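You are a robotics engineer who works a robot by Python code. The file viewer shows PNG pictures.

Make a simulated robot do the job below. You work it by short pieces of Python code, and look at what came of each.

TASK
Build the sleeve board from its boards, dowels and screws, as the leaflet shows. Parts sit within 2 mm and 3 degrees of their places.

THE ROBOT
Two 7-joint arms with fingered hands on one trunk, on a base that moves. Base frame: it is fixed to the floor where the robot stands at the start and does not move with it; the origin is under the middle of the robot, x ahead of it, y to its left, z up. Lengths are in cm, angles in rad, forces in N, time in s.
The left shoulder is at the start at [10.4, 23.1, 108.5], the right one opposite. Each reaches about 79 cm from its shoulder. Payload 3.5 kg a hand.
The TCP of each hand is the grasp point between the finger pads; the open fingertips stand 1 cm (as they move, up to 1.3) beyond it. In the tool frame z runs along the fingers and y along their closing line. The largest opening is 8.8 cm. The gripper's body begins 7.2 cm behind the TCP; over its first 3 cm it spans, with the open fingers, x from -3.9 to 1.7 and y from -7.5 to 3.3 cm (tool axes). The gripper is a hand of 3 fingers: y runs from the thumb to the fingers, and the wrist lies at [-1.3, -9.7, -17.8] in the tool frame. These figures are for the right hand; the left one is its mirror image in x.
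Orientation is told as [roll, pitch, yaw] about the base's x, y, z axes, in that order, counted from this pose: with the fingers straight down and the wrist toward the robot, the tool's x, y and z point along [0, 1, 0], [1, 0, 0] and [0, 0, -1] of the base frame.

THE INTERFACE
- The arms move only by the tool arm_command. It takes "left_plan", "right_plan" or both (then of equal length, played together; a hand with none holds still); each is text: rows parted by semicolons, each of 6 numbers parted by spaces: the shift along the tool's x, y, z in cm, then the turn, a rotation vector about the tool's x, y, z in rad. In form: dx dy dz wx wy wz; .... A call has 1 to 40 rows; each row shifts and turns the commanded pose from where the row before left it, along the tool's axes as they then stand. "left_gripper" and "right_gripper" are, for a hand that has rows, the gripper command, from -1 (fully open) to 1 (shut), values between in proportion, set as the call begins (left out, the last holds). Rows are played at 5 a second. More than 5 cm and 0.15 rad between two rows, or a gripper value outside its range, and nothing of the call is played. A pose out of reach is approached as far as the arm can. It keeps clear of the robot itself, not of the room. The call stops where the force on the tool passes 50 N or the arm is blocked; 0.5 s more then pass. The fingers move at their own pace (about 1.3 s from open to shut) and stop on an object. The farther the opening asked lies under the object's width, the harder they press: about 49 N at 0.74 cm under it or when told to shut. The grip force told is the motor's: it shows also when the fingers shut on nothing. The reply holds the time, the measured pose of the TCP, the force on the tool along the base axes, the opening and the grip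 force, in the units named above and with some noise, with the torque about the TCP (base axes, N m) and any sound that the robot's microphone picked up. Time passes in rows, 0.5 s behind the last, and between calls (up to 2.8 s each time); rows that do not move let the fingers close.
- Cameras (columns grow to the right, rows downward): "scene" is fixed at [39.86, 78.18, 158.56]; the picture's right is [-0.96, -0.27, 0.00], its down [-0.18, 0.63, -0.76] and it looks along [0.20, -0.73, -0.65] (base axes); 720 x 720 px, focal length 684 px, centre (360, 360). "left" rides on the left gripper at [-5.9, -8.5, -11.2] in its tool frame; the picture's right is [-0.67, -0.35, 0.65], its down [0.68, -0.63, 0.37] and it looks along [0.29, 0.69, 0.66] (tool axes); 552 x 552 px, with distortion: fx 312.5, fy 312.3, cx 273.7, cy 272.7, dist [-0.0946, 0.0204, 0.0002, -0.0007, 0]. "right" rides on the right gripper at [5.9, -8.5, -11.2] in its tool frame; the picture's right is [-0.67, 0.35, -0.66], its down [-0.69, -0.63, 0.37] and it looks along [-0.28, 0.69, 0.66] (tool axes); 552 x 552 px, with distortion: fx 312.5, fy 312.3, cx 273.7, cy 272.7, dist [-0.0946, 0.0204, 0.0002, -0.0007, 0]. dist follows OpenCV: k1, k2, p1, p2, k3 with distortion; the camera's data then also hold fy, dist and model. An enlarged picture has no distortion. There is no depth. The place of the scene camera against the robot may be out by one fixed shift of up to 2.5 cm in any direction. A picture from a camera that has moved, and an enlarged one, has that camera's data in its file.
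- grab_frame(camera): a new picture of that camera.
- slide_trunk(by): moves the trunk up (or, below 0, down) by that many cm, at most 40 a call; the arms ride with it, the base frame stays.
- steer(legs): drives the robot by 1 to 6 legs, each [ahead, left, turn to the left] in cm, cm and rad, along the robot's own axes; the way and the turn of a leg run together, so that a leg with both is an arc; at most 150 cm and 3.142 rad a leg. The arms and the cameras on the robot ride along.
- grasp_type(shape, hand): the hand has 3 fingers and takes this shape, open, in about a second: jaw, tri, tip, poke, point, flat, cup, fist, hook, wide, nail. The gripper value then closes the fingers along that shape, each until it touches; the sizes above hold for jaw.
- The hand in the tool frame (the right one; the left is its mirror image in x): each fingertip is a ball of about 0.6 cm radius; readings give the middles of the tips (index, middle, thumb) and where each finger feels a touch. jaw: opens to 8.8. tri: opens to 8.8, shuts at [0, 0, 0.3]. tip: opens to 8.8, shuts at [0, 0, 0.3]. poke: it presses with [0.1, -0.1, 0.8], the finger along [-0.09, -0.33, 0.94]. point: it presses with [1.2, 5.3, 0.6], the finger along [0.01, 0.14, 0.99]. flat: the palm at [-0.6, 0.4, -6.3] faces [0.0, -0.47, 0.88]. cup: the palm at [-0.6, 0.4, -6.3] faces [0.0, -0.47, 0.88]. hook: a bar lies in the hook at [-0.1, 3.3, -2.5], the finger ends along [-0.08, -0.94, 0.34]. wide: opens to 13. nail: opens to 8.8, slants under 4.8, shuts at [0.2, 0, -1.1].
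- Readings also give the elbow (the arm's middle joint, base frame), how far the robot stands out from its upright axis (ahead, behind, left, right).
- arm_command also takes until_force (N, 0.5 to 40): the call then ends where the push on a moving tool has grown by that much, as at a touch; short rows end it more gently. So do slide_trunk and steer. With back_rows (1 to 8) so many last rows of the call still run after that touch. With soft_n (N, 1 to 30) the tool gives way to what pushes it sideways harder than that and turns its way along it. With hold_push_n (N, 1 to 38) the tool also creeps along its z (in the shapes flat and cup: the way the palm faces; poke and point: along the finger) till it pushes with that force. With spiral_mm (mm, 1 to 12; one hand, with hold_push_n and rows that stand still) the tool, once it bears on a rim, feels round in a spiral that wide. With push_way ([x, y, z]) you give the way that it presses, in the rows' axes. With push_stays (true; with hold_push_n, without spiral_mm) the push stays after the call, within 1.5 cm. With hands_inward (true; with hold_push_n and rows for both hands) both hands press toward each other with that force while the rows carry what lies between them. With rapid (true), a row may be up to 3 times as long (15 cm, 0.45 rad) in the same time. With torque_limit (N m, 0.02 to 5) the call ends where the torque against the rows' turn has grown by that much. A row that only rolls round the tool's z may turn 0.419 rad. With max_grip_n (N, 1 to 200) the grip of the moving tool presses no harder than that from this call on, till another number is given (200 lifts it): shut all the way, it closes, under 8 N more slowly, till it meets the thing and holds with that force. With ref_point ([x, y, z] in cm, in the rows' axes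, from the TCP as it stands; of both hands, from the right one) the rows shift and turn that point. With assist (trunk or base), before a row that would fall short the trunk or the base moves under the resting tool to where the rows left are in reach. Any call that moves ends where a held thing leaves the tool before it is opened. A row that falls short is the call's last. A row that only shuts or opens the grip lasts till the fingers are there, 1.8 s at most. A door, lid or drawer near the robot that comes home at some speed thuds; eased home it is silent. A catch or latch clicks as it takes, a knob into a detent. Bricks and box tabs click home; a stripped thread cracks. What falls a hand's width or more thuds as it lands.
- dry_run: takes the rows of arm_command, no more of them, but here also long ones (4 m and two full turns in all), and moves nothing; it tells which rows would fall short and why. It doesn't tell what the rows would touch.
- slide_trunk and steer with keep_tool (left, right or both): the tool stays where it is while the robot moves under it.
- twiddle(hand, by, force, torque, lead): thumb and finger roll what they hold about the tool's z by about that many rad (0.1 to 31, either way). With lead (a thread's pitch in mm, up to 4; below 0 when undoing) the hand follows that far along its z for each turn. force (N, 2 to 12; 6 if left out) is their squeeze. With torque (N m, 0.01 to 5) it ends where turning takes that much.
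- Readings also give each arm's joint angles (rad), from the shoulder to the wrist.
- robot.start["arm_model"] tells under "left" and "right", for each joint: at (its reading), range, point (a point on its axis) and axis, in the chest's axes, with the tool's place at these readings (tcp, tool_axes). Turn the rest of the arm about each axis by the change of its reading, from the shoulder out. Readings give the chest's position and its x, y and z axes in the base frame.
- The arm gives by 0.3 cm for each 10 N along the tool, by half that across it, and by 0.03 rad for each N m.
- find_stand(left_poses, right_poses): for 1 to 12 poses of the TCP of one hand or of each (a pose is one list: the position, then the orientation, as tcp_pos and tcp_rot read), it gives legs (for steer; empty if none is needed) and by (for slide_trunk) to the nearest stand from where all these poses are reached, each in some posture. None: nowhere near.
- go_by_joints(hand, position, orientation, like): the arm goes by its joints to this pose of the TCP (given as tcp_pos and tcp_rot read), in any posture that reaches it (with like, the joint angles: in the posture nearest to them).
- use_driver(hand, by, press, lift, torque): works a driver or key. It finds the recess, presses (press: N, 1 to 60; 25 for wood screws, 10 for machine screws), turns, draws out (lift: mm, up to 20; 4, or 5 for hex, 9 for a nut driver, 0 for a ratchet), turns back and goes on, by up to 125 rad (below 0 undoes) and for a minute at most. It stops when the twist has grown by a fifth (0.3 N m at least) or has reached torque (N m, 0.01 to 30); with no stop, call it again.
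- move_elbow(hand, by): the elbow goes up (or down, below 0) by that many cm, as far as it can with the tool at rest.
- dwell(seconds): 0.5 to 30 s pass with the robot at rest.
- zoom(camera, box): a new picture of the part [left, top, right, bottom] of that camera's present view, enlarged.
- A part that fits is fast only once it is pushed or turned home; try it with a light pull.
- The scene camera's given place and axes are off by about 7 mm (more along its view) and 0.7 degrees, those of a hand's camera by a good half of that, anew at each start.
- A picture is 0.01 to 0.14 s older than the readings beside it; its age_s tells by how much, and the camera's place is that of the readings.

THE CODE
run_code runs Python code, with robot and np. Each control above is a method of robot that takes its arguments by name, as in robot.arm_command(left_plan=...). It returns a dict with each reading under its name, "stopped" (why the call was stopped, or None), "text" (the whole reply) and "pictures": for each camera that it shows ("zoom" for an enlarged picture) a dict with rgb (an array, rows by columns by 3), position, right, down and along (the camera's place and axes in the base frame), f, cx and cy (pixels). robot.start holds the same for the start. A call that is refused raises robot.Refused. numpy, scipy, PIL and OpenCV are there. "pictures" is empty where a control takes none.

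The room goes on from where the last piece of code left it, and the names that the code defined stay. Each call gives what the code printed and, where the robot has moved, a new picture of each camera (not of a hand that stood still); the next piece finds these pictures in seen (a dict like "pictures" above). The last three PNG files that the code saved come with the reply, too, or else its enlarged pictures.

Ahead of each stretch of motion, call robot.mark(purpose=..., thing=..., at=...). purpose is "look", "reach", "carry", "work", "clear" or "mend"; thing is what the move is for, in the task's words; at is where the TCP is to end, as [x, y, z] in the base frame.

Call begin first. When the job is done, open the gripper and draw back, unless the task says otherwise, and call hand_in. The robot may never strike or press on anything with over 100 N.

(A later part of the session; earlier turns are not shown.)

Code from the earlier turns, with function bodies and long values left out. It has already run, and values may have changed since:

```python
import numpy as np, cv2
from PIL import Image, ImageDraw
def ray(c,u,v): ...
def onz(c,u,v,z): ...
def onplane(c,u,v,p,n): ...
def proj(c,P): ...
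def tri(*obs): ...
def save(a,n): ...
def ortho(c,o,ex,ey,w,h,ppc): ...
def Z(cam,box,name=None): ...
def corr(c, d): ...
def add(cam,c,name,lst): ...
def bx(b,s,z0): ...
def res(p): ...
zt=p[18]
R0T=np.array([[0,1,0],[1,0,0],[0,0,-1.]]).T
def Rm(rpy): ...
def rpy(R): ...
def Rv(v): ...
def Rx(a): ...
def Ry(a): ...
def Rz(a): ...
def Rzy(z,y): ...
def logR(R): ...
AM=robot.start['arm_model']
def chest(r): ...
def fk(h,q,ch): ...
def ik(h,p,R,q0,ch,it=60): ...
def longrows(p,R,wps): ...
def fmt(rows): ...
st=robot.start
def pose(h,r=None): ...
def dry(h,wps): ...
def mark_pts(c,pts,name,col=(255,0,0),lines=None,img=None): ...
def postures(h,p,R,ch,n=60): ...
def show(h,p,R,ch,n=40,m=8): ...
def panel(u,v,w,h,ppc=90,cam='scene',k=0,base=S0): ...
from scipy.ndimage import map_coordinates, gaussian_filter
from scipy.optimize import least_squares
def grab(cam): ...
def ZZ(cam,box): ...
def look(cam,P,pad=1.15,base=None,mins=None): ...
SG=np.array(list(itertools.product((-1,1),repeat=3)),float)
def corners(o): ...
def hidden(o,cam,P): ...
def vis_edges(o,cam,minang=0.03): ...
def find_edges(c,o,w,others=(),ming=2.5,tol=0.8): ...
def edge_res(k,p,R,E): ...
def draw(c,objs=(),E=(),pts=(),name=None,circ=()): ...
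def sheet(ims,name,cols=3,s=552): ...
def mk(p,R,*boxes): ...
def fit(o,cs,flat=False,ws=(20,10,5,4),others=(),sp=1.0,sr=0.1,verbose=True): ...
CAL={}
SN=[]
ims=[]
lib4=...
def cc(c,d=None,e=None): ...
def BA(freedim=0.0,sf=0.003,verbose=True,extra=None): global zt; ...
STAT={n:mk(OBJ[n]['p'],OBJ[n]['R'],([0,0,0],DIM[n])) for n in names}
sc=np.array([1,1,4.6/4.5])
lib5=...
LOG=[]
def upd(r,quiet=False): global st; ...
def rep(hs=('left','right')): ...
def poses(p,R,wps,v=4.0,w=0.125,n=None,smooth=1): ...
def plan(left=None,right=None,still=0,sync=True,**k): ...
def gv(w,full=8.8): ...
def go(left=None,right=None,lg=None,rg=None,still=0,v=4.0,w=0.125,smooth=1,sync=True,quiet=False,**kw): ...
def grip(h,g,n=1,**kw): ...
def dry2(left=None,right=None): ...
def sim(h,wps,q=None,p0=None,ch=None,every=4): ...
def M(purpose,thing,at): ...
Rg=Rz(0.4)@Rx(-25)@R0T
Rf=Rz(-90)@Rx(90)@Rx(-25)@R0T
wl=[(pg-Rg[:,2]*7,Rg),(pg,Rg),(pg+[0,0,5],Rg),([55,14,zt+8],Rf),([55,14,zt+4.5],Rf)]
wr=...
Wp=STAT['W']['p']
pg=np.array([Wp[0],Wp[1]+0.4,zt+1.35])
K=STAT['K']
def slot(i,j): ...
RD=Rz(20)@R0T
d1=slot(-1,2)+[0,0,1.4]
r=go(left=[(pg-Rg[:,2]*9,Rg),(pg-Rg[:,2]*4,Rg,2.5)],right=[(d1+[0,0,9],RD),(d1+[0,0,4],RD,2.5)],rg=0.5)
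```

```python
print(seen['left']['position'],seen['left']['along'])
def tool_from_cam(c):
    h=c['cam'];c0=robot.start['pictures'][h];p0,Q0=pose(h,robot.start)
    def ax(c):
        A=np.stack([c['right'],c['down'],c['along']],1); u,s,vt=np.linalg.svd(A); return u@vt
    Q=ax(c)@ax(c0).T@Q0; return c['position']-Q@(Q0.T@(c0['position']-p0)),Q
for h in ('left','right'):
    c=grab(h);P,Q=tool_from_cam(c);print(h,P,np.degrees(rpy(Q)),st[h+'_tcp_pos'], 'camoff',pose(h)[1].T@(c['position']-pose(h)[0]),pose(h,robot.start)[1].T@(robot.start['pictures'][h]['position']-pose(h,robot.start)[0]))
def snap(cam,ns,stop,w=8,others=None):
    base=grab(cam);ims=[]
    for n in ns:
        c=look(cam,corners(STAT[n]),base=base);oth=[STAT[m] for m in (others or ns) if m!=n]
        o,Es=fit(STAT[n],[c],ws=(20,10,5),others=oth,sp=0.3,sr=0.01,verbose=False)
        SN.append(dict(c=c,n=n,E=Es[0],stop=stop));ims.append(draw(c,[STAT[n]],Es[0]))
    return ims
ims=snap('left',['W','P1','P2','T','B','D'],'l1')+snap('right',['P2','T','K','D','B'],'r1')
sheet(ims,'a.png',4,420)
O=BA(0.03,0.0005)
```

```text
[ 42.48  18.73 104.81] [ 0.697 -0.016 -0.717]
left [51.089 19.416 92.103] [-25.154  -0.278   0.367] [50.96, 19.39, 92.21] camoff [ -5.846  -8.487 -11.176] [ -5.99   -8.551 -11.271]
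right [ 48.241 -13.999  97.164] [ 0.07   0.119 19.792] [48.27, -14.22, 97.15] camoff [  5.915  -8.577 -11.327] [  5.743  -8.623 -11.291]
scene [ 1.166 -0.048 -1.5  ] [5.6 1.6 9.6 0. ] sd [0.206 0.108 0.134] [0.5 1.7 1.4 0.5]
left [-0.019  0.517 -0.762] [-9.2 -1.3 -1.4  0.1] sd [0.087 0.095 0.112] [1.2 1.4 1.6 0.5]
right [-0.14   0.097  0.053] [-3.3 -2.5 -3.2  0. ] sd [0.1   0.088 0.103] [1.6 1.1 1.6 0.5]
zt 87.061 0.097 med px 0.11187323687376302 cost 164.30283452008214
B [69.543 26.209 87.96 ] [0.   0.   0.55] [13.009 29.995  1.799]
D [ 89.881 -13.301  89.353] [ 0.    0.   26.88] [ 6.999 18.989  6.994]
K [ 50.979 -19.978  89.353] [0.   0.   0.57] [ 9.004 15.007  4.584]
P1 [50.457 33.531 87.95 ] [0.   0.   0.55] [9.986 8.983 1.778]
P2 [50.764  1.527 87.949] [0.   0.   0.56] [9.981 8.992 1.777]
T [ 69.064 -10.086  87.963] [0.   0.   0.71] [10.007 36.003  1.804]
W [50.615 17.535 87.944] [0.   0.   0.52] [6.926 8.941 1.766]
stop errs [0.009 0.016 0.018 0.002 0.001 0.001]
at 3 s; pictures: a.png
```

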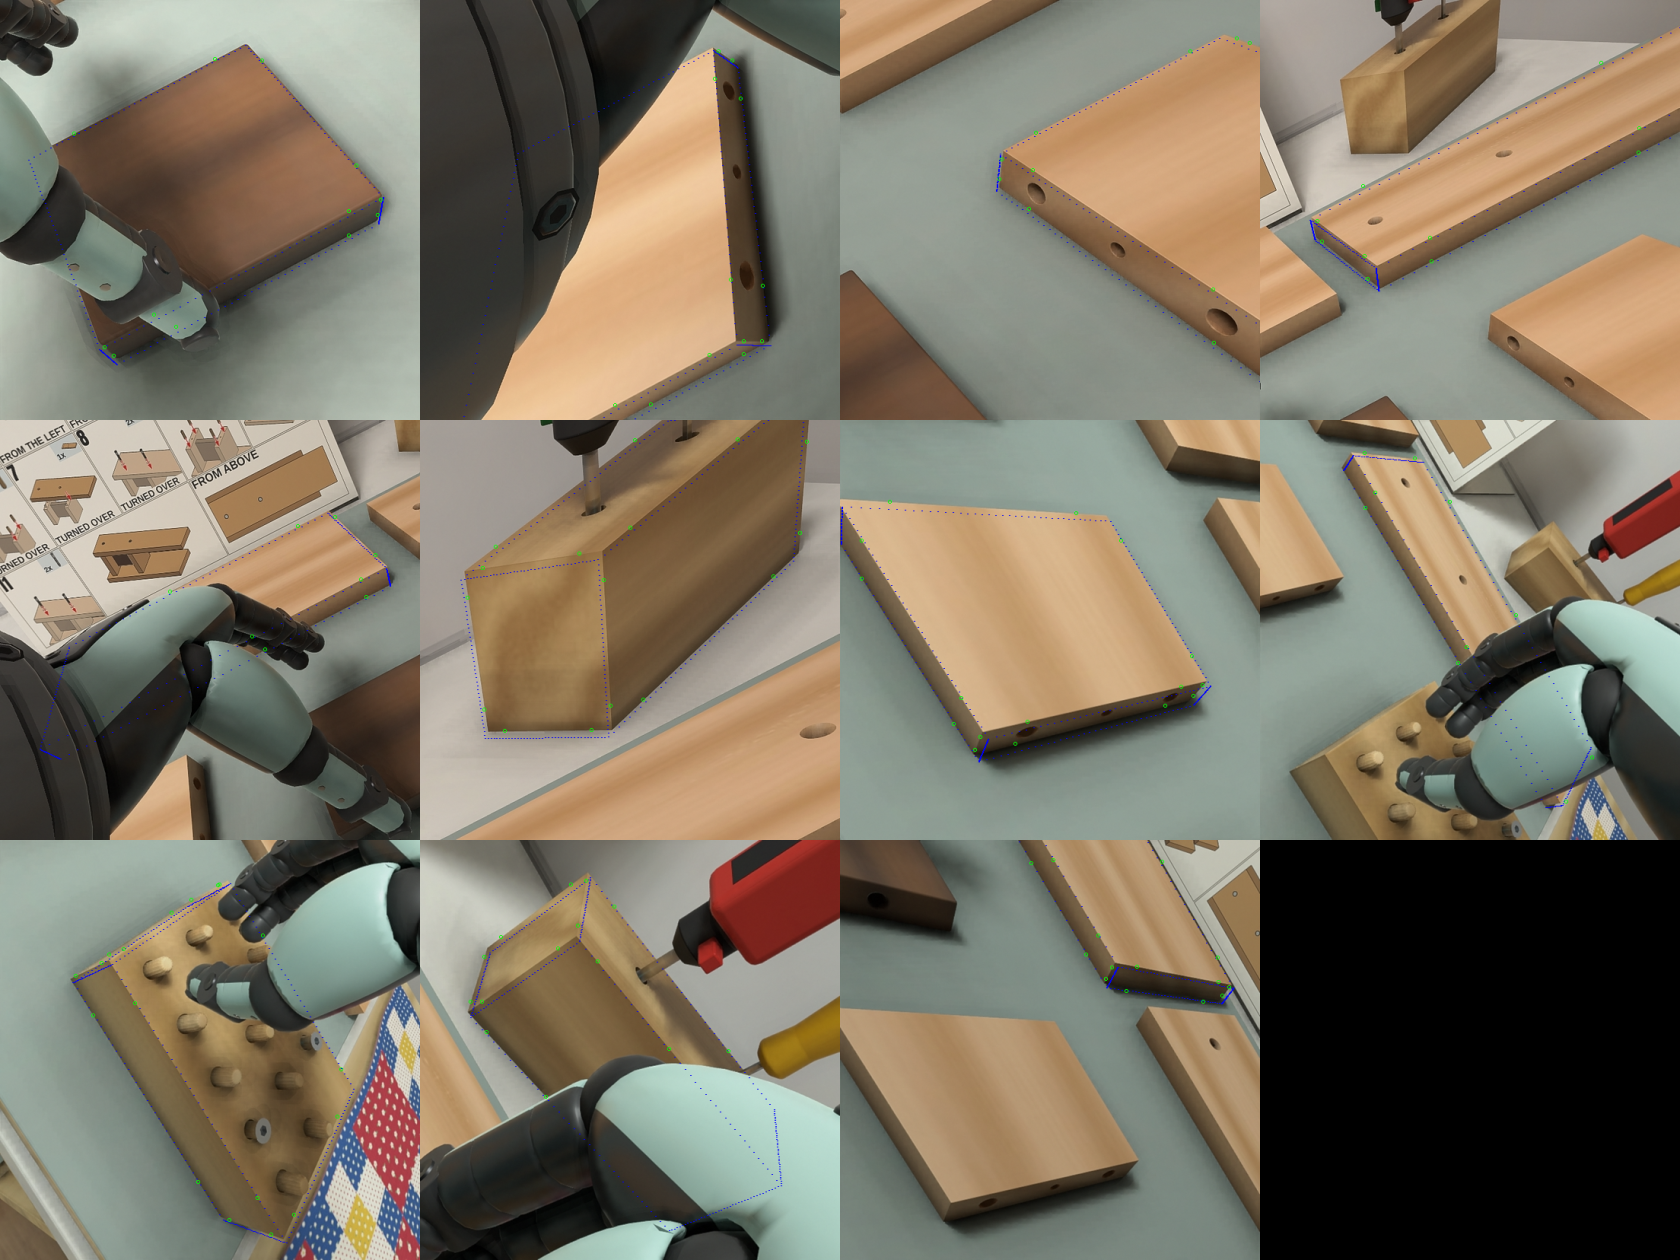

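```python
exec(lib4.replace("pr+=[e[:3]/0.025,e[3:]/0.001]","pr+=[e[:3]/SE[0],e[3:]/SE[1]]"))
for SE in [(0.003,0.0001),(0.08,0.002)]:
    print(SE);O=BA(0.03,0.0005)
def tips(h):
    p,R=pose(h);return p+np.array(st[h+'_fingertips'])@R.T
ims=[]
for cam,h in (('left','left'),('right','right'),('scene','left'),('scene','right')):
    T=tips(h);c=look(cam,np.concatenate([T+s for s in SG*1.0]));k=cc(c)
    ims.append(draw(c,pts=T,circ=[(t,(t-k['position'])/np.linalg.norm(t-k['position']),0.6) for t in T]))
sheet(ims,'a.png',2,720)
```

```text
(0.003, 0.0001)
scene [ 2.107 -0.175 -1.831] [ 5.8 -3.5  7.4  0. ] sd [0.111 0.072 0.091] [0.5 0.9 0.6 0.5]
left [ 0.145  0.679 -1.38 ] [-9.8 -6.8 -4.7  0.6] sd [0.046 0.038 0.044] [0.5 0.7 0.7 0.4]
right [-0.076  0.223 -0.4  ] [ 0.9 -3.3 -6.7 -0.8] sd [0.042 0.034 0.038] [0.8 0.5 0.6 0.4]
zt 87.396 0.032 med px 0.257108108221062 cost 249.32206337778265
B [68.997 26.297 88.304] [0.   0.   0.85] [13.011 29.984  1.817]
D [ 89.511 -13.092  89.759] [ 0.    0.   27.19] [ 7.025 18.999  6.985]
K [ 50.67  -19.97   89.687] [0.   0.   0.88] [ 9.005 15.001  4.583]
P1 [49.865 33.519 88.281] [0.   0.   0.88] [9.987 8.984 1.772]
P2 [50.342  1.529 88.281] [0.   0.   0.86] [9.98 8.99 1.77]
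T [68.71  -9.997 88.304] [0.   0.   1.01] [10.012 35.986  1.817]
W [50.109 17.522 88.27 ] [0.   0.   0.81] [6.932 8.939 1.749]
stop errs [0.001 0.    0.001 0.    0.    0.   ]
(0.08, 0.002)
scene [ 0.787 -0.097 -1.339] [ 5.6  2.7 10.5  0. ] sd [0.293 0.178 0.192] [0.5 2.4 2.  0.5]
left [-0.06   0.312 -0.489] [-8.3 -0.4 -0.4  0.1] sd [0.161 0.17  0.18 ] [2.  2.1 2.4 0.5]
right [-0.029  0.015  0.283] [-4.2 -1.8 -2.3  0.1] sd [0.171 0.165 0.178] [2.4 1.8 2.4 0.5]
zt 86.993 0.17 med px 0.10625425328983695 cost 155.8491972334083
B [69.873 26.113 87.891] [0.   0.   0.47] [13.009 29.998  1.797]
D [ 90.161 -13.432  89.283] [ 0.   0.  26.8] [ 6.998 18.994  6.996]
K [ 51.244 -20.051  89.285] [0.   0.   0.49] [ 9.006 15.011  4.585]
P1 [50.797 33.464 87.882] [0.   0.   0.46] [9.986 8.983 1.779]
P2 [51.06   1.457 87.882] [0.   0.   0.48] [9.981 8.992 1.777]
T [ 69.345 -10.185  87.895] [0.   0.   0.63] [10.008 36.009  1.804]
W [50.933 17.467 87.877] [0.   0.   0.44] [6.926 8.942 1.768]
stop errs [0.034 0.063 0.038 0.003 0.001 0.001]
at 3 s; pictures: a.png
```

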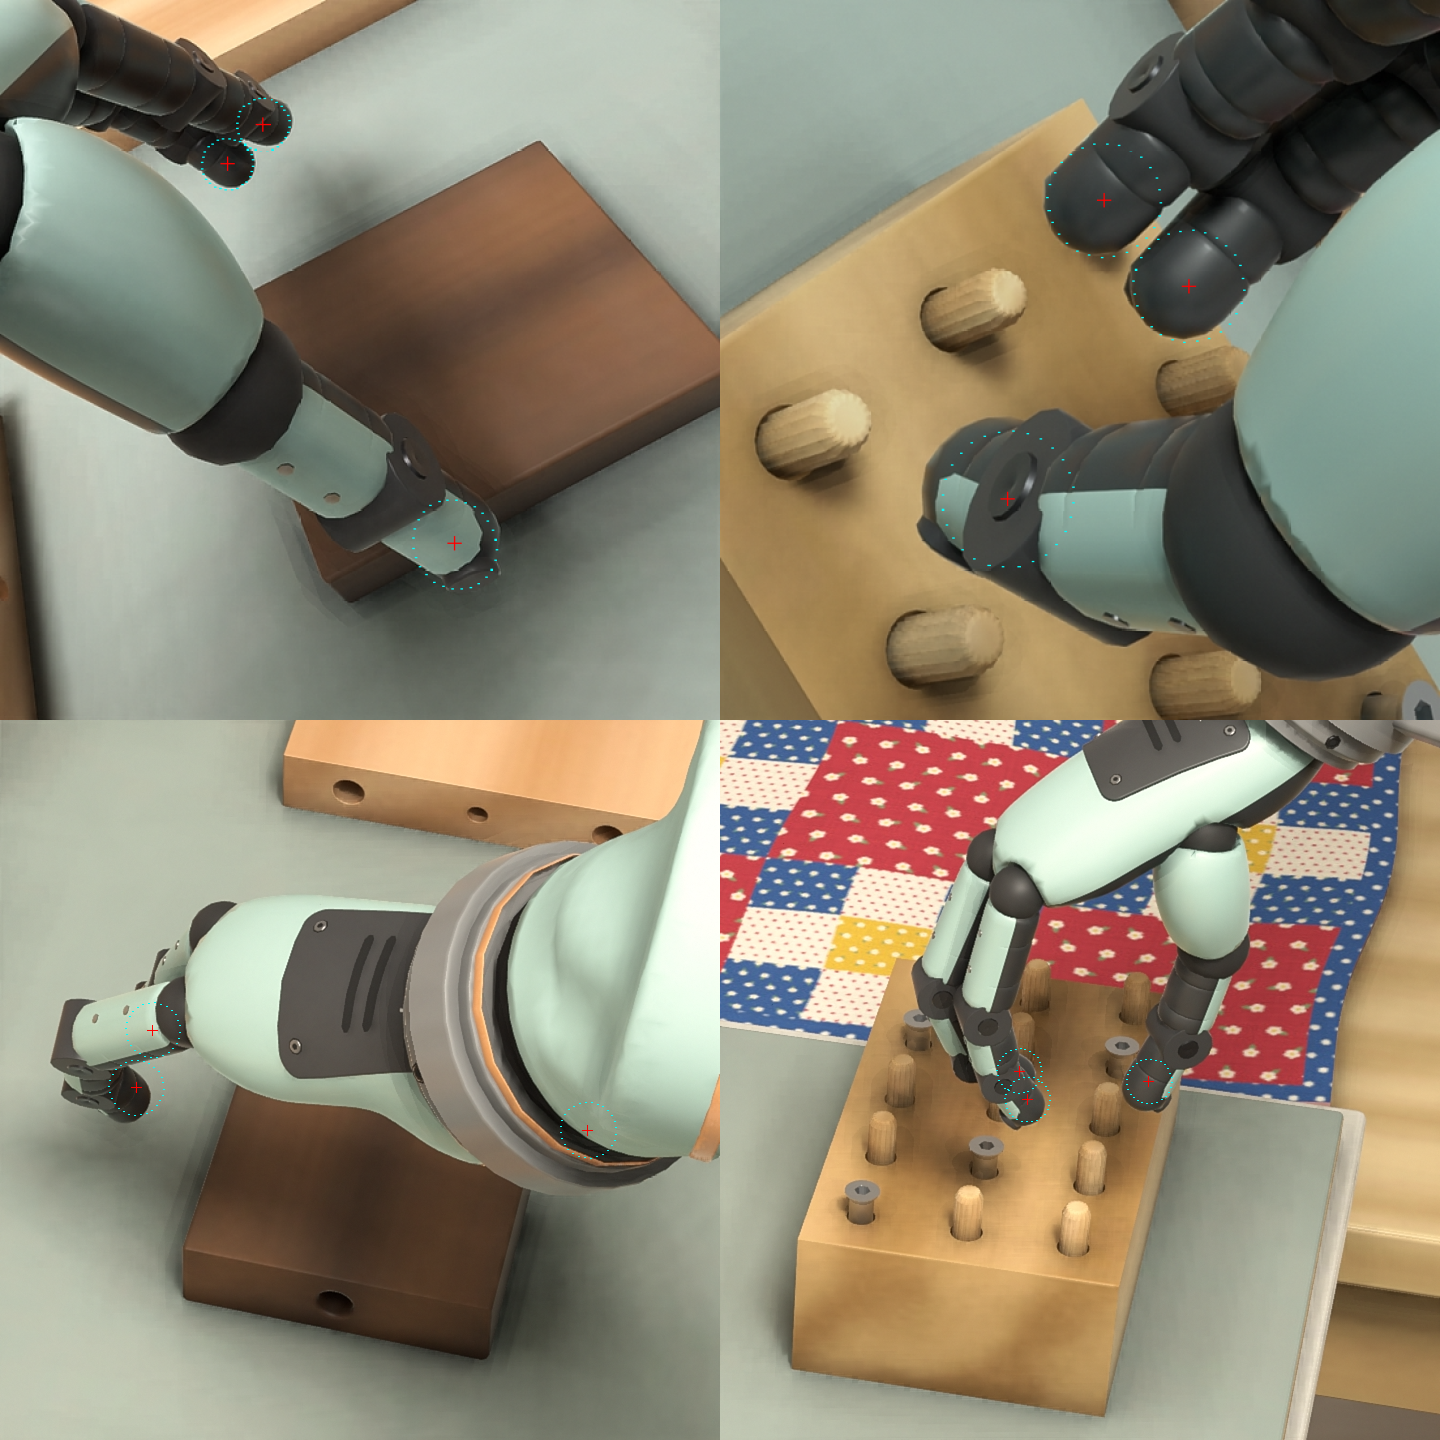

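```python
lib6=r'''
def blur(c):
    if '_g' not in c: c['_g']=gaussian_filter(c['rgb'].astype(np.float32),(0.8,0.8,0))
    return c['_g']
def search(c,U,Nn,w,ming=2.0):
    G=blur(c);N=G.shape[0];s=np.arange(-w-1,w+1.01,.5);X=U[:,None,:]+s[None,:,None]*Nn[:,None,:];Tt=np.stack([-Nn[:,1],Nn[:,0]],1)[:,None,:]
    I=sum(np.stack([map_coordinates(G[...,k],[(X+q*Tt)[...,1],(X+q*Tt)[...,0]],order=1,mode='nearest') for k in range(3)],-1) for q in (-1.,0,1.))/3
    g=np.linalg.norm(I[:,2:]-I[:,:-2],axis=2);s=s[1:-1];m=(g*np.exp(-0.5*(s/(w*0.8))**2)).argmax(1);good=(m>0)&(m<len(s)-1);m=np.clip(m,1,len(s)-2);r=np.arange(len(U))
    for _ in range(3): m=np.clip(m+np.where(g[r,m+1]>g[r,m],1,np.where(g[r,m-1]>g[r,m],-1,0)),1,len(s)-2)
    g0,g1,g2=g[r,m-1],g[r,m],g[r,m+1];off=s[m]+0.5*np.clip(0.5*(g0-g2)/np.minimum(g0-2*g1+g2,-1e-6),-1,1)
    return U+off[:,None]*Nn,good&(g1>ming)&(U.min(1)>w)&(U.max(1)<N-w)
def basis(n):
    n=np.array(n,float);n/=np.linalg.norm(n);u=np.cross(n,[.31,.83,.17]);u/=np.linalg.norm(u);return u,np.cross(n,u),n
def circ_pts(k,P,n,r,m=48):
    u,v,n=basis(n);t=np.linspace(0,2*np.pi,m,endpoint=False)[:,None];X=np.array(P)+r*(np.cos(t)*u+np.sin(t)*v)
    U=proj(k,X);T=np.roll(U,-1,0)-np.roll(U,1,0);T/=np.linalg.norm(T,axis=1)[:,None];return X,U,np.stack([-T[:,1],T[:,0]],1)
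def cyl_pts(k,P,d,prof,s0=0,s1=9,ends=(1,1),m=30):
    """P: end point, d: axis direction from it, prof: [(s,r)...]; silhouette points between s0 and s1"""
    d=np.array(d,float);d/=np.linalg.norm(d);P=np.array(P,float);pr=np.array(prof,float)
    ss=np.linspace(max(s0,pr[0,0]+.03),min(s1,pr[-1,0]-.03),m);rr=np.interp(ss,pr[:,0],pr[:,1]);C=P+ss[:,None]*d
    view=C.mean(0)-k['position'];e=np.cross(d,view);e/=np.linalg.norm(e);f=np.cross(e,d)
    X=[C+rr[:,None]*e,C-rr[:,None]*e];t=np.linspace(-1.1,1.1,14)[:,None];sg=np.sign(d@view)
    for on,(s,r),q in zip(ends,(pr[0],pr[-1]),(-1,1)):
        if on:
            a=proj(k,P+s*d+r*f)-proj(k,P+s*d);b=proj(k,P+(s+q)*d)-proj(k,P+s*d);ff=f*np.sign(a@b)
            X.append(P+s*d+r*(np.cos(t)*ff+np.sin(t)*e))
    Us=[proj(k,x) for x in X];Ns=[]
    for U in Us:
        T=np.gradient(U,axis=0);T/=np.linalg.norm(T,axis=1)[:,None];Ns.append(np.stack([-T[:,1],T[:,0]],1))
    return np.concatenate(X),np.concatenate(Us),np.concatenate(Ns)
DOW=[(0,0.27),(0.15,0.395),(2.85,0.395),(3.0,0.27)]
def cfit(model,x0,sig,cs,ks=None,ws=(14,8,4,3),mask=None,name=None,ming=2.0):
    ks=ks or [cc(c) for c in cs];x=np.array(x0,float);x0=x.copy()
    for w in ws:
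        obs=[]
        for i,(c,k) in enumerate(zip(cs,ks)):
            X,U,Nn=model(k,x);V,ok=search(c,U,Nn,w,ming)
            if mask: ok&=mask(i,k,X)
            obs.append((V,Nn,ok))
        def f(x): return np.concatenate([((model(k,x)[1]-V)*Nn).sum(1)[ok] for k,(V,Nn,ok) in zip(ks,obs)]+[(x-x0)/np.array(sig)])
        x=least_squares(f,x,loss='cauchy',f_scale=max(.8,w/4)).x
    ims=[];info=[]
    for c,k,(V,Nn,ok) in zip(cs,ks,obs):
        im=Image.fromarray(c['rgb']);d=ImageDraw.Draw(im);U=model(k,x)[1];e=np.abs(((U-V)*Nn).sum(1));info.append((int((ok&(e<1)).sum()),len(U)))
        for q,g in zip(U,ok&(e<1)): d.ellipse([q[0]-.8,q[1]-.8,q[0]+.8,q[1]+.8],fill=(0,255,0) if g else (255,0,0))
        ims.append(np.array(im))
    if name: sheet(ims,name,3)
    return x,info,ims
def ballmask(h,r=0.75):
    T=tips(h);R=pose(h)[1];T=np.concatenate([T]+[T-R[:,2]*s+np.outer([1,1,-1],R[:,1])*0.35*s for s in (0.6,1.2,1.8,2.4,3)])
    def m(k,X):
        D=X-k['position'];L=np.linalg.norm(D,axis=1);D=D/L[:,None];ok=np.ones(len(X),bool)
        for t in T:
            a=D@(t-k['position']);ok&=~((np.linalg.norm(t-k['position']-a[:,None]*D,axis=1)<r)&(a<L+0.3))
        return ok
    return m
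def localize(cam,objs,others=(),base=None,name=None,ws=(16,8,4)):
    """pose error of a hand camera at this stop, from known objects"""
    base=base or grab(cam);cs=[look(cam,corners(o),base=base) for o in objs];e=np.zeros(6)
    for w in ws:
        Es=[]
        for c,o in zip(cs,objs):
            keep=CAL[cam].copy();CAL[cam]=keep+np.r_[e,0]
            Es.append(find_edges(c,o,w,[x for x in list(objs)+list(others) if x is not o]));CAL[cam]=keep
        s=least_squares(lambda e:np.concatenate([edge_res(cc(c,None,e),o['p'],o['R'],E) for c,o,E in zip(cs,objs,Es)]+[e[:3]/0.15,e[3:]/0.004]),e,loss='cauchy',f_scale=max(1,w/4));e=s.x
    print('loc',cam,e[:3],(e[3:]*1000).round(1),'edges',[len(E) for E in Es],'med',np.median(np.abs(s.fun)).round(2))
    return e
'''
open('lib6.py','w').write(lib6); exec(lib6)
K=STAT['K']
def standing(P,cams,es={},vis=1.2,name='a.png',h=None,tilt=0.02):
    P=np.array(P,float);cs=[look(c,[P+s*0.8 for s in SG]+[P-[0,0,vis+.3]]) for c in cams];ks=[cc(c,None,es.get(c['cam'])) for c in cs]
    md=lambda k,x:cyl_pts(k,x[:3],[x[3],x[4],-1],DOW,0.05,vis,(1,0))
    bm=ballmask(h) if h else None
    x,info,ims=cfit(md,np.r_[P,0,0],[.3,.3,.3,tilt,tilt],cs,ks,mask=(lambda i,k,X:bm(k,X)) if h else None,name=name);print('dowel top',x,info);return x
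eR=localize('right',[STAT['K'],STAT['P2'],STAT['T']])
x=standing(slot(-1,2)+[0,0,1.4],['scene','right'],{'right':eR});print(slot(-1,2))
x2=standing(slot(0,2)+[0,0,1.4],['scene','right'],{'right':eR},name='b.png');print(slot(0,2))
```

```text
loc right [0.047 0.08  0.029] [-0.4  0.6 -0.3] edges [9, 8, 5] med 0.15
dowel top [ 48.226 -14.115  92.962  -0.059   0.014] [(53, 74), (62, 74)]
[ 48.193 -14.077  91.585]
dowel top [ 51.218 -14.078  92.986  -0.051   0.007] [(56, 74), (65, 74)]
[ 51.193 -14.051  91.585]
at 3 s; pictures: a.png, b.png
```

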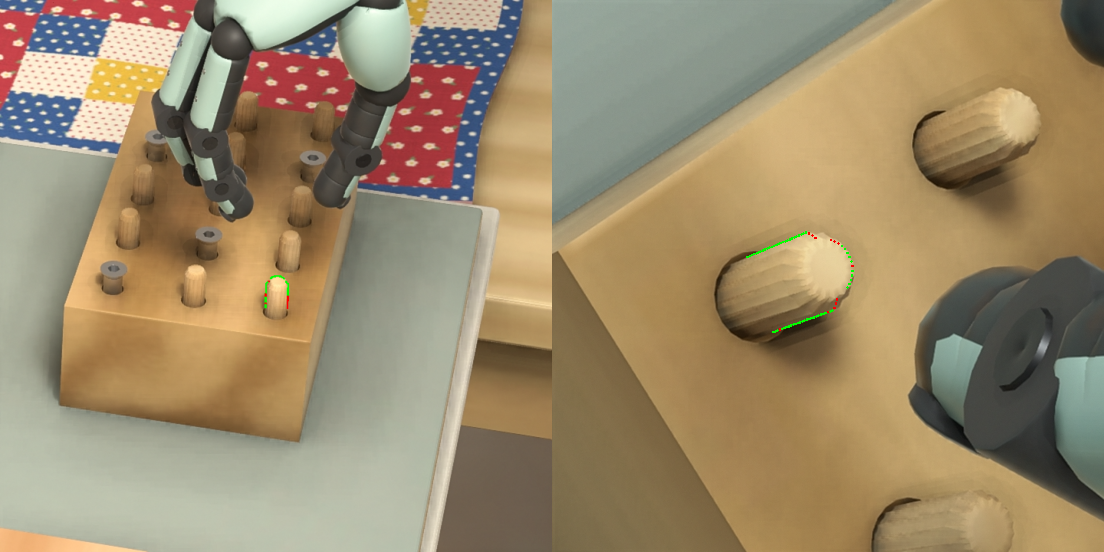

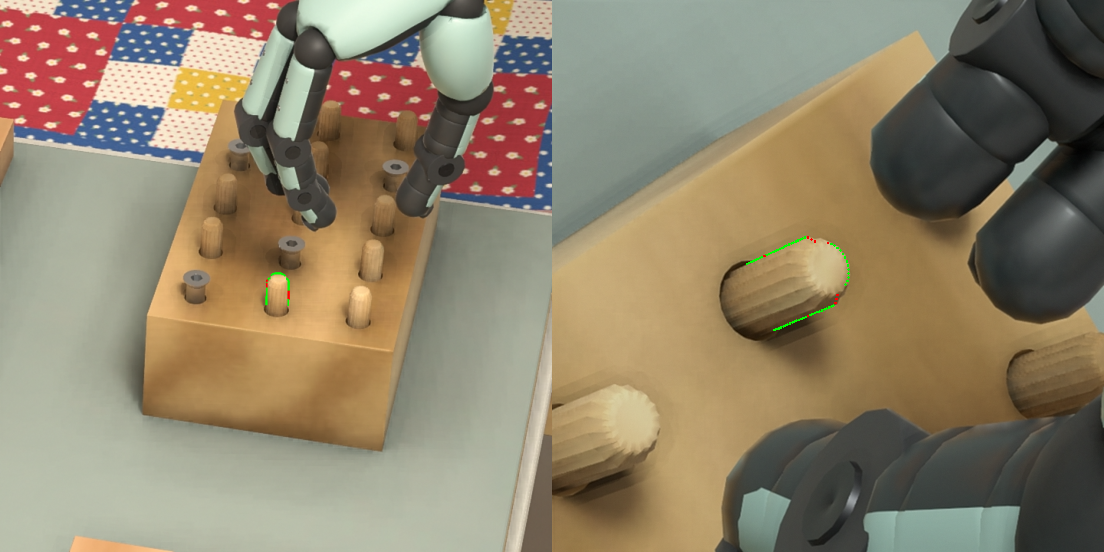

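```python
lib7=r'''
MOUNT={'left':[],'right':[]}
def camax(c):
    A=np.stack([c['right'],c['down'],c['along']],1); u,s,vt=np.linalg.svd(A); return u@vt
NOM={'left':np.array([-5.9,-8.5,-11.2]),'right':np.array([5.9,-8.5,-11.2])}
def addmount(h,c,r):
    p,R=pose(h,r);MOUNT[h].append((R.T@(c['position']-p),R.T@camax(c)))
def mount(h):
    o=(np.sum([m[0] for m in MOUNT[h]],0)+NOM[h]*10)/(len(MOUNT[h])+10);u,s,vt=np.linalg.svd(np.mean([m[1] for m in MOUNT[h]],0));return o,u@vt
def truepose(h,e=None,c=None):
    c=c or grab(h);o,A=mount(h);B=camax(c);p=np.array(c['position'])
    if e is not None: p=p+B@e[:3];B=B@Rv(e[3:])
    R=B@A.T;P=p-R@o
    if e is None:
        p2,R2=pose(h);return (P+p2)/2,R@Rv(logR(R.T@R2)/2)
    return P,R
EST={}
def pose(h,r=None):
    if r is None and h in EST and EST[h][0]==st['clock']: return EST[h][1].copy(),EST[h][2].copy()
    r=r or st; return np.array(r[h+'_tcp_pos']),Rm(r[h+'_tcp_rot'])
def fix(h,e=None):
    c=grab(h)
    if (h,st['clock']) not in DONE: addmount(h,c,st);DONE.add((h,st['clock']))
    EST.pop(h,None);P,R=truepose(h,e,c);EST[h]=(st['clock'],P,R);print('est',h,P,np.degrees(rpy(R)).round(2),'read',st[h+'_tcp_pos']);return P,R
DONE=set()
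'''
open('lib7.py','w').write(lib7); exec(lib7)
for h in ('left','right'): addmount(h,robot.start['pictures'][h],robot.start)
eL=localize('left',[STAT['W'],STAT['P2'],STAT['T']])
fix('left',eL);fix('right',eR)
Wp=STAT['W']['p']; pg=np.array([Wp[0],Wp[1]+0.3,zt+1.42])
dt=np.array([48.21,-14.10,92.97]); pd=dt+[0,0,-0.12]-RD@np.array([-0.15,0.05,0])
print(pg,pd)
M('reach','dark web board and first dowel',pg)
r=go(left=[(pg+[0,0.8,2.0],Rg),(pg,Rg)],right=[(pd+[0,0,2.2],RD),(pd,RD)],v=1.0,until_force=6)
```

```text
loc left [ 0.062  0.029 -0.105] [-2.5 -4.5 -0.4] edges [7, 5, 6] med 0.37
est left [50.89  19.434 92.219] [-24.9   -0.13   0.72] read [50.96, 19.39, 92.21]
est right [ 48.218 -14.297  97.235] [-0.04  0.09 19.71] read [48.27, -14.22, 97.15]
[50.933 17.767 88.413] [ 48.112 -13.976  92.85 ]
rows 7
t 5.8 stopped: stopped in row 7 (right hand): the force on the tool changed by as much as was asked; the commanded pose now lies on the row's line, as far along as the tool got
  left [50.94, 17.77, 88.6] [-25.   -0.1   0.1] F [0.0, 0.2, 0.4] M [-0.02, -0.04, 0.01] w 8.74 gf 0.1 elb [25.0, 50.1, 108.14] q [ 1.24  1.47 -1.04  2.24  1.28 -0.98  1.72]
  right [48.01, -13.92, 93.41] [-0.2 -0.3 20.2] F [-2.3, -0.8, 2.8] M [0.06, -0.07, -0.03] w 2.15 gf 0.1 elb [30.5, -45.64, 112.59] q [ 1.67  1.32 -1.22  2.31 -2.4   1.41 -2.4 ]
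  | left_touch: [-, [1.31, 5.18, 0.99], -]
  | right_touch: [-, [-0.97, 2.83, 0.12], -]
  | left joints allow a turn about the tool's z of: [0.349, -1.047]
  | right joints allow a turn about the tool's z of: [6.109, -0.524]
  | stopped in row 7 (right hand): the force on the tool changed by as much as was asked; the commanded pose now lies on the row's line, as far along as the tool got
at 6 s; pictures: scene, right, left, 104_zoom.png, 105_zoom.png, 106_zoom.png
```

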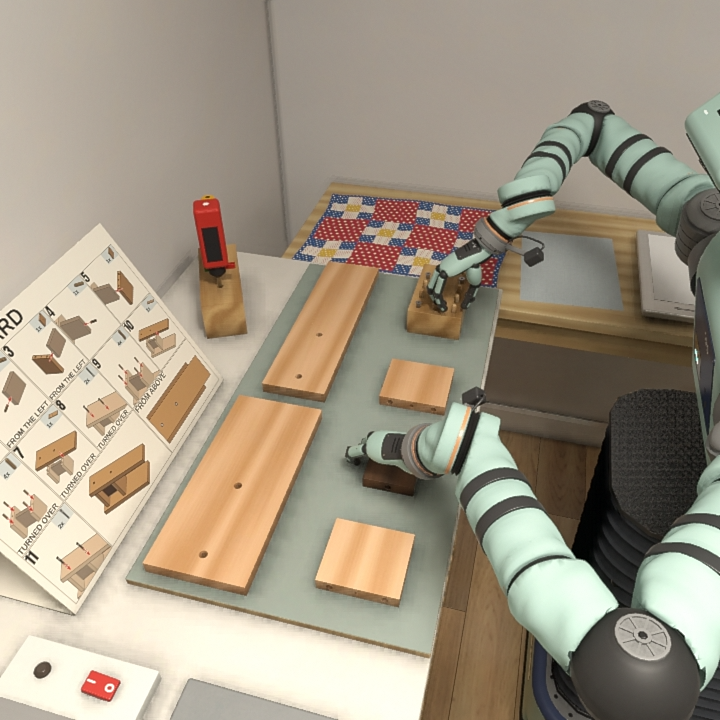

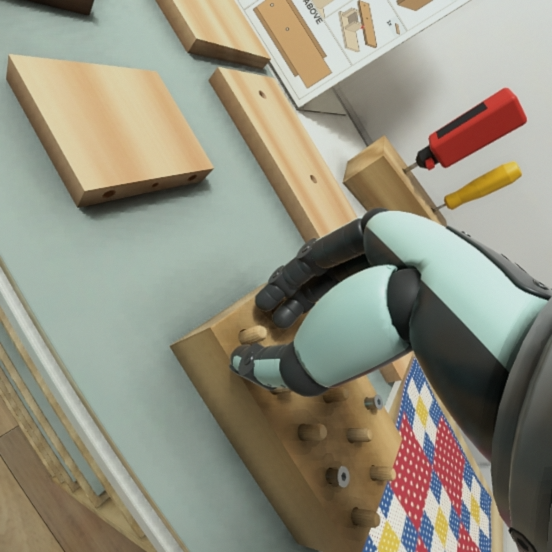

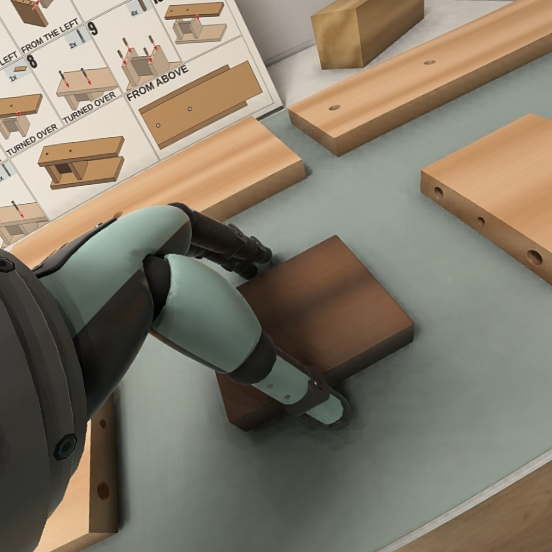

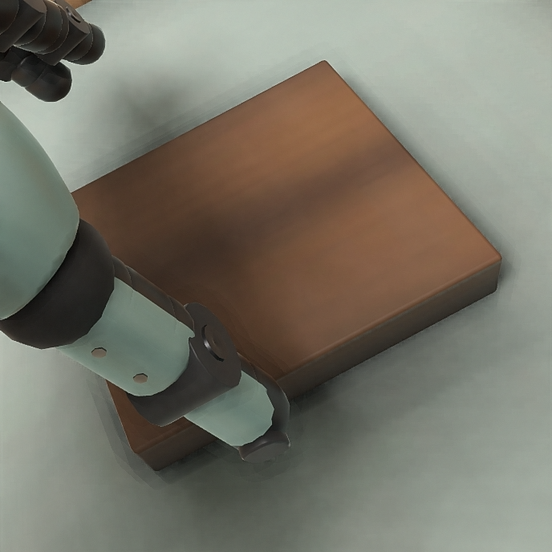

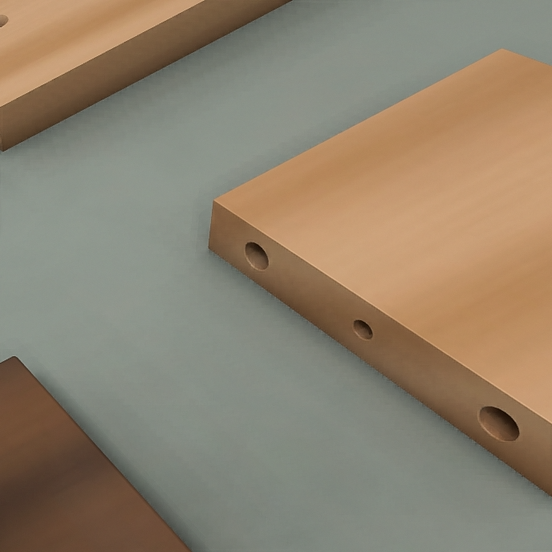

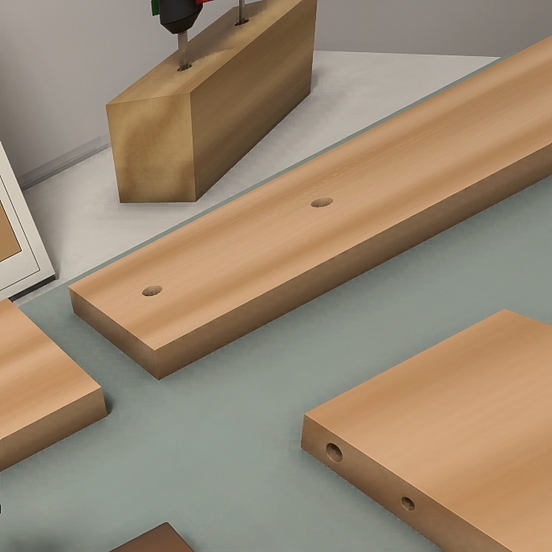

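```python
pl,Rl=pose('left');pr,Rr=pose('right')
r=go(left=[(pl+[0,0,0.06],Rl)],right=[(pr+[0,0,0.0],Rr),(pr+[0.05,0,-0.5],Rr,0.25)],lg=1,rg=gv(1.3))
print(st['left_fingertips'],st['right_fingertips'])
c=look('right',[pose('right')[0]+s*2 for s in SG]);c2=look('scene',[pose('right')[0]+s*2 for s in SG]);c3=look('left',corners(STAT['W']));sheet([c['rgb'],c2['rgb'],c3['rgb']],'a.png')
```

```text
rows 5
t 8.0 stopped: None
  left [50.95, 17.89, 88.62] [-25.   -0.1   0.1] F [-0.9, -0.1, -1.6] M [0.01, 0.02, 0.04] w 6.14 gf 49.4 elb [24.54, 50.4, 108.17] q [ 1.24  1.47 -1.04  2.24  1.28 -0.98  1.72]
  right [48.13, -14.02, 92.73] [-0.2 -0.2 20.2] F [-2.0, -0.2, 0.5] M [0.02, -0.07, 0.01] w 1.33 gf 0.0 elb [30.2, -45.82, 112.31] q [ 1.66  1.32 -1.22  2.31 -2.41  1.41 -2.4 ]
  | left_touch: [[-1.02, 3.39, 0.42], [0.78, 3.62, 0.28], [0.22, -3.54, 0.18]]
  | right_touch: [-, [-1.12, 2.94, -0.3], -]
  | left joints allow a turn about the tool's z of: [0.349, -1.047]
  | right joints allow a turn about the tool's z of: [6.109, -0.524]
[[-1.12, 3.7, 0.44], [0.77, 3.89, 0.29], [0.16, -3.81, 0.21]] [[0.54, 1.23, 0.41], [-0.92, 1.06, 0.32], [-0.01, -1.43, 0.22]]
at 10 s; pictures: scene, right, left, a.png
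```

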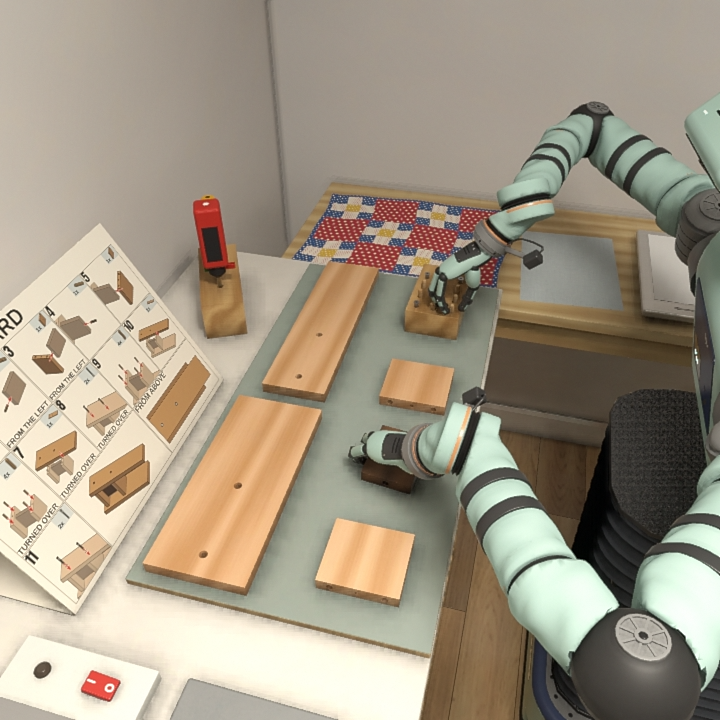

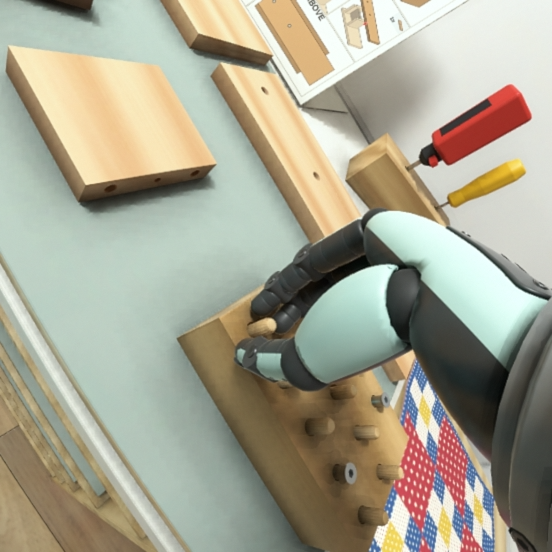

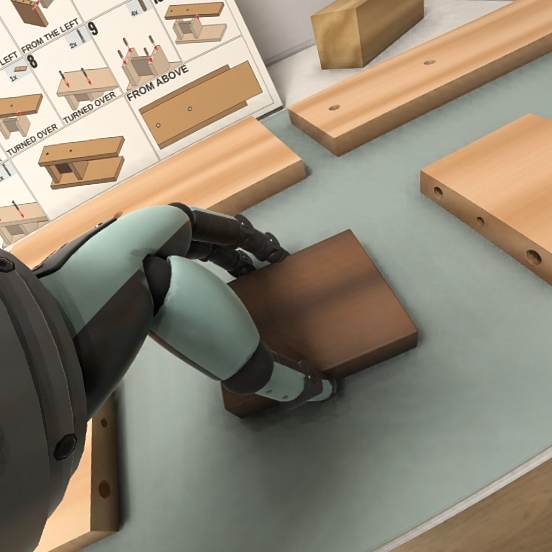

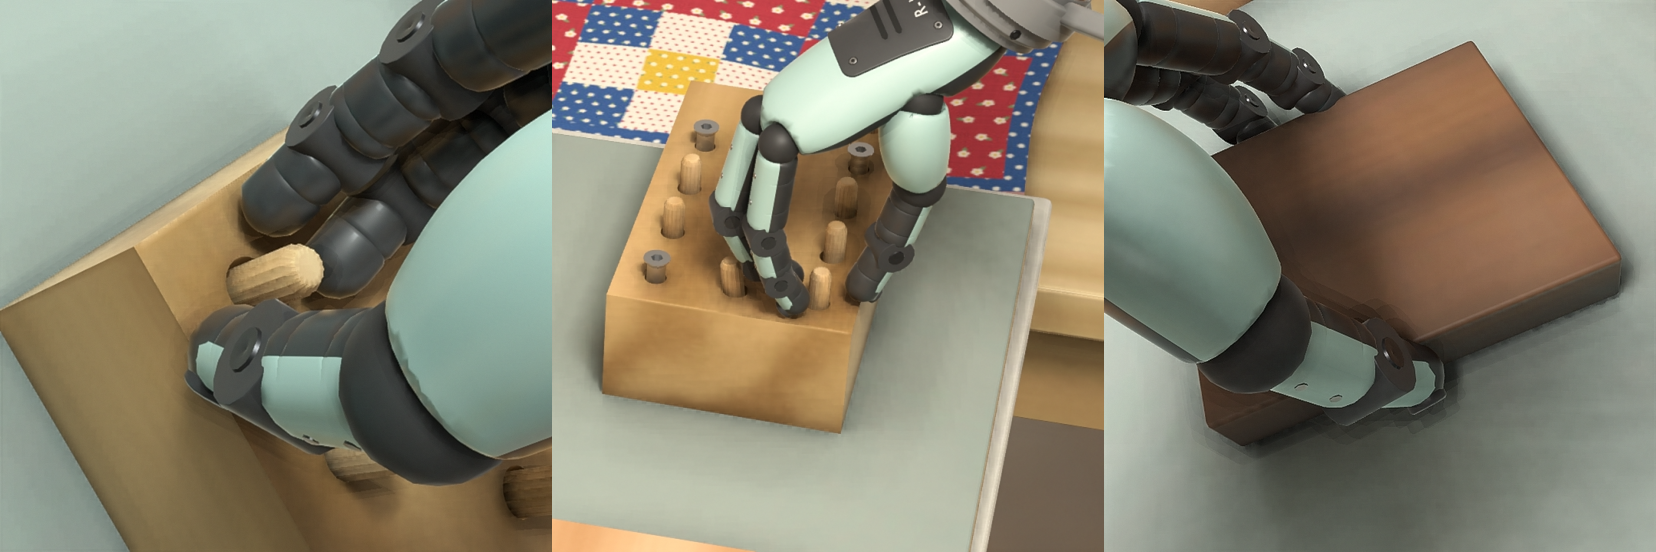

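```python
Sb0=grab('scene')
def addsnap(cam,ns,stop=None):
    return snap(cam,ns,stop or cam+str(st['clock']),others=[n for n in STAT if n in LIVE])
LIVE={'P1','P2','B','T','D'}
addsnap('left',['P1','P2','T','D']);addsnap('right',['P2','T','D'])
O=BA(0.03,0.0005,extra=lambda x:[(x[21]-87.12)/0.08])
eL=localize('left',[STAT['P1'],STAT['P2'],STAT['T']]);eR=localize('right',[STAT['P2'],STAT['T'],STAT['D']])
def fit2(o,cams,es={},name='a.png',pad=1.25,pts=None,**k):
    keep={h:CAL[h].copy() for h in es}
    for h,e in es.items(): CAL[h]=CAL[h]+np.r_[e,0]
    try:
        cs=[look(c,corners(o) if pts is None else pts,pad) for c in cams];o2,Es=fit(o,cs,**k);sheet([draw(c,[o2],E) for c,E in zip(cs,Es)],name)
    finally: CAL.update(keep)
    return o2
Kn=fit2(STAT['K'],['scene','right'],{'right':eR},flat=True,ws=(30,20,10,5,4))
W0=dict(STAT['W']);W0['boxes']=[(np.zeros(3),np.array([3.47,4.47,.885]))];W0['R']=Rz(-6)@W0['R']
Wn=fit2(W0,['scene','left'],{'left':eL},name='b.png',ws=(30,20,10,5,4))
print(np.degrees(logR(Wn['R'])),np.degrees(logR(Kn['R'])))
```

```text
scene [ 0.751 -0.209 -1.382] [ 5.6  2.9 10.5  0. ] sd [0.278 0.128 0.154] [0.5 2.2 1.9 0.5]
left [-0.119  0.266 -0.568] [-8.7 -0.4  0.3  0.1] sd [0.139 0.143 0.139] [1.7 1.9 2.3 0.5]
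right [ 0.082 -0.041  0.228] [-4.3 -1.6 -2.6  0.1] sd [0.132 0.144 0.144] [2.2 1.6 2.2 0.5]
zt 87.109 0.072 med px 0.0945788977060315 cost 164.3532476973693
B [69.908 26.081 88.007] [0.   0.   0.46] [13.009 29.998  1.796]
D [ 90.193 -13.466  89.396] [ 0.   0.  26.8] [ 6.998 18.995  6.996]
K [ 51.275 -20.08   89.402] [0.   0.   0.48] [ 9.006 15.012  4.585]
P1 [50.834 33.433 87.997] [0.   0.   0.46] [9.986 8.983 1.776]
P2 [51.092  1.428 87.998] [0.   0.   0.46] [9.981 8.992 1.777]
T [ 69.376 -10.217  88.01 ] [0.   0.   0.62] [10.009 36.009  1.802]
W [50.968 17.437 87.992] [0.   0.   0.43] [6.926 8.942 1.766]
stop errs [0.046 0.093 0.046 0.002 0.001 0.002]
loc left [-0.048  0.088 -0.043] [-1.5  0.4  0.7] edges [5, 5, 6] med 0.24
loc right [ 0.043 -0.019 -0.034] [ 0.5 -0.3 -0.6] edges [9, 6, 8] med 0.15
fit p [ 51.531 -20.069  89.402] d [0.257 0.011 0.   ] drot deg [ 0.    0.   -1.47] edges [7, 9] med px [0.38, 0.63] sd [0.012 0.023 0.   ] [0.   0.   0.11]
fit p [51.005 17.027 88.215] d [ 0.037 -0.41   0.223] drot deg [ 0.43 -1.89  1.16] edges [7, 5] med px [0.75, 0.55] sd [0.023 0.025 0.044] [0.63 0.63 0.32]
[ 0.526 -1.87  -4.402] [ 0.    0.   -0.99]
at 10 s; pictures: a.png, b.png
```

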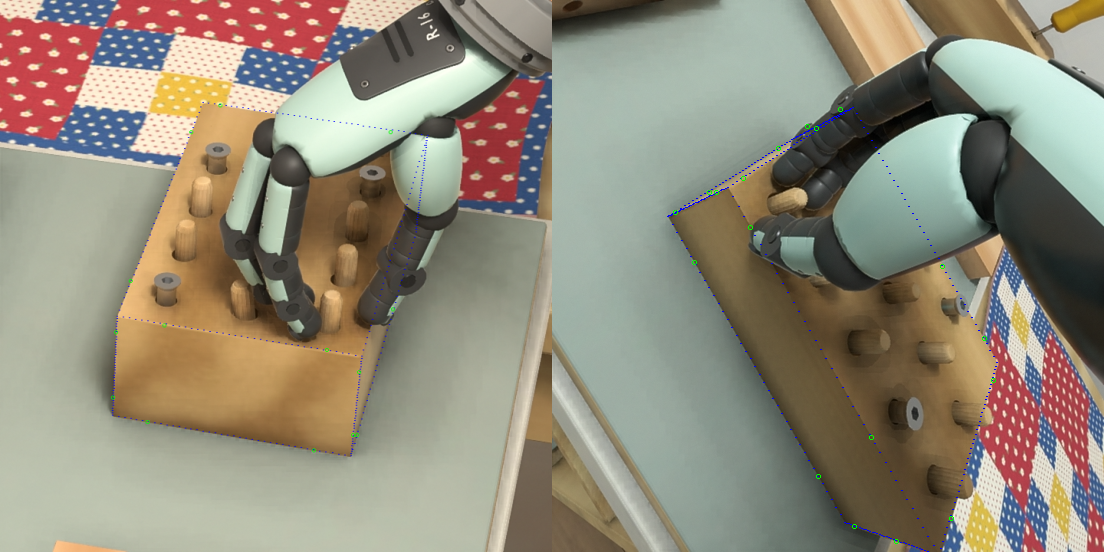

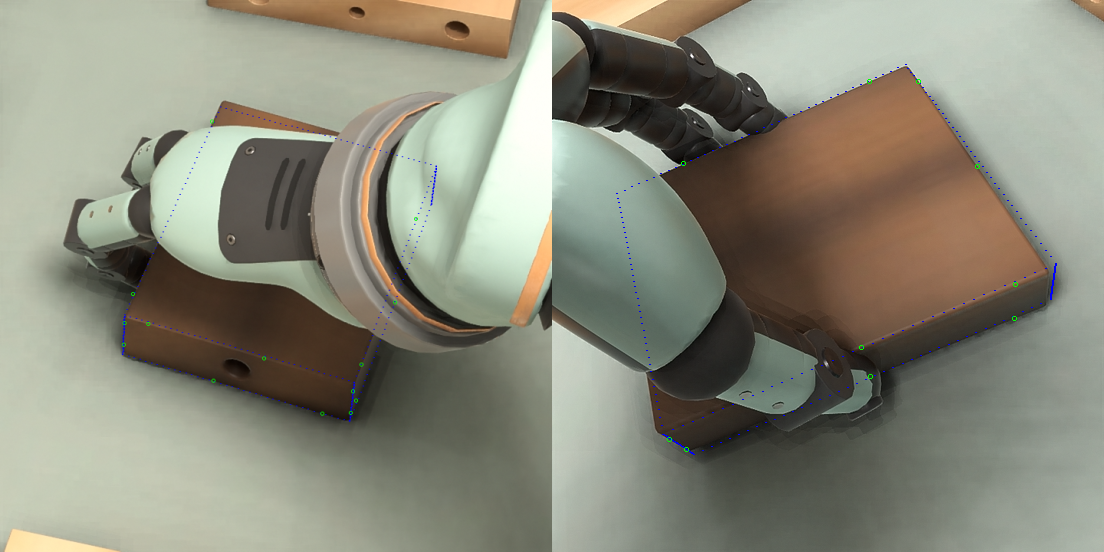

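```python
K=Kn;fix('left',eL);fix('right',eR)
def inhand(o,h):
    p,R=pose(h);return (R.T@(o['p']-p),R.T@o['R'])
def held(g,h,o):
    p,R=pose(h);o=dict(o);o['p']=p+R@g[0];o['R']=R@g[1];return o
def place(g,p,R):
    Q=R@g[1].T;return np.array(p)-Q@g[0],Q
gW=inhand(Wn,'left');print(gW[0])
dt=slot(-1,2)+[0.03,0,1.4];pr,Rr=pose('right');pd=dt+[0,0,-0.14]-Rr@np.array([-0.15,0.12,0]);print(dt,pd-pr)
M('reach','first dowel',pd)
r=go(right=[(pd,Rr)],rg=1,max_grip_n=15,still=1);print(st['right_fingertips'])
c=look('right',[pose('right')[0]+s*2 for s in SG]);c2=look('scene',[pose('right')[0]+s*2 for s in SG]);sheet([c['rgb'],c2['rgb']],'a.png')
```

```text
est left [50.927 17.882 88.647] [-25.06   0.01   0.12] read [50.95, 17.89, 88.62]
est right [ 48.089 -14.073  92.922] [-0.19 -0.16 20.24] read [48.13, -14.02, 92.73]
[-0.592  0.077  0.753]
[ 48.665 -14.018  93.102] [0.412 0.154 0.038]
rows 4
t 11.4 stopped: None
  right [48.56, -13.68, 92.96] [-0.2 -0.1 20.2] F [-2.3, 0.6, -0.4] M [0.02, -0.02, 0.0] w 0.11 gf 10.8 elb [30.4, -45.22, 112.48] q [ 1.66  1.31 -1.22  2.29 -2.4   1.4  -2.4 ]
  | left_touch: [[-0.28, 3.45, 0.24], [0.85, 3.38, 0.36], [-0.41, -3.45, 0.19]]
  | right_touch: [-, [-0.6, 0.49, 0.35], [0.13, -0.07, 0.18]]
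  | right joints allow a turn about the tool's z of: [6.109, -0.524]
[[0.49, 0.08, 0.21], [-0.98, 0.56, 0.35], [0.11, -0.4, 0.12]]
at 12 s; pictures: scene, right, a.png
```

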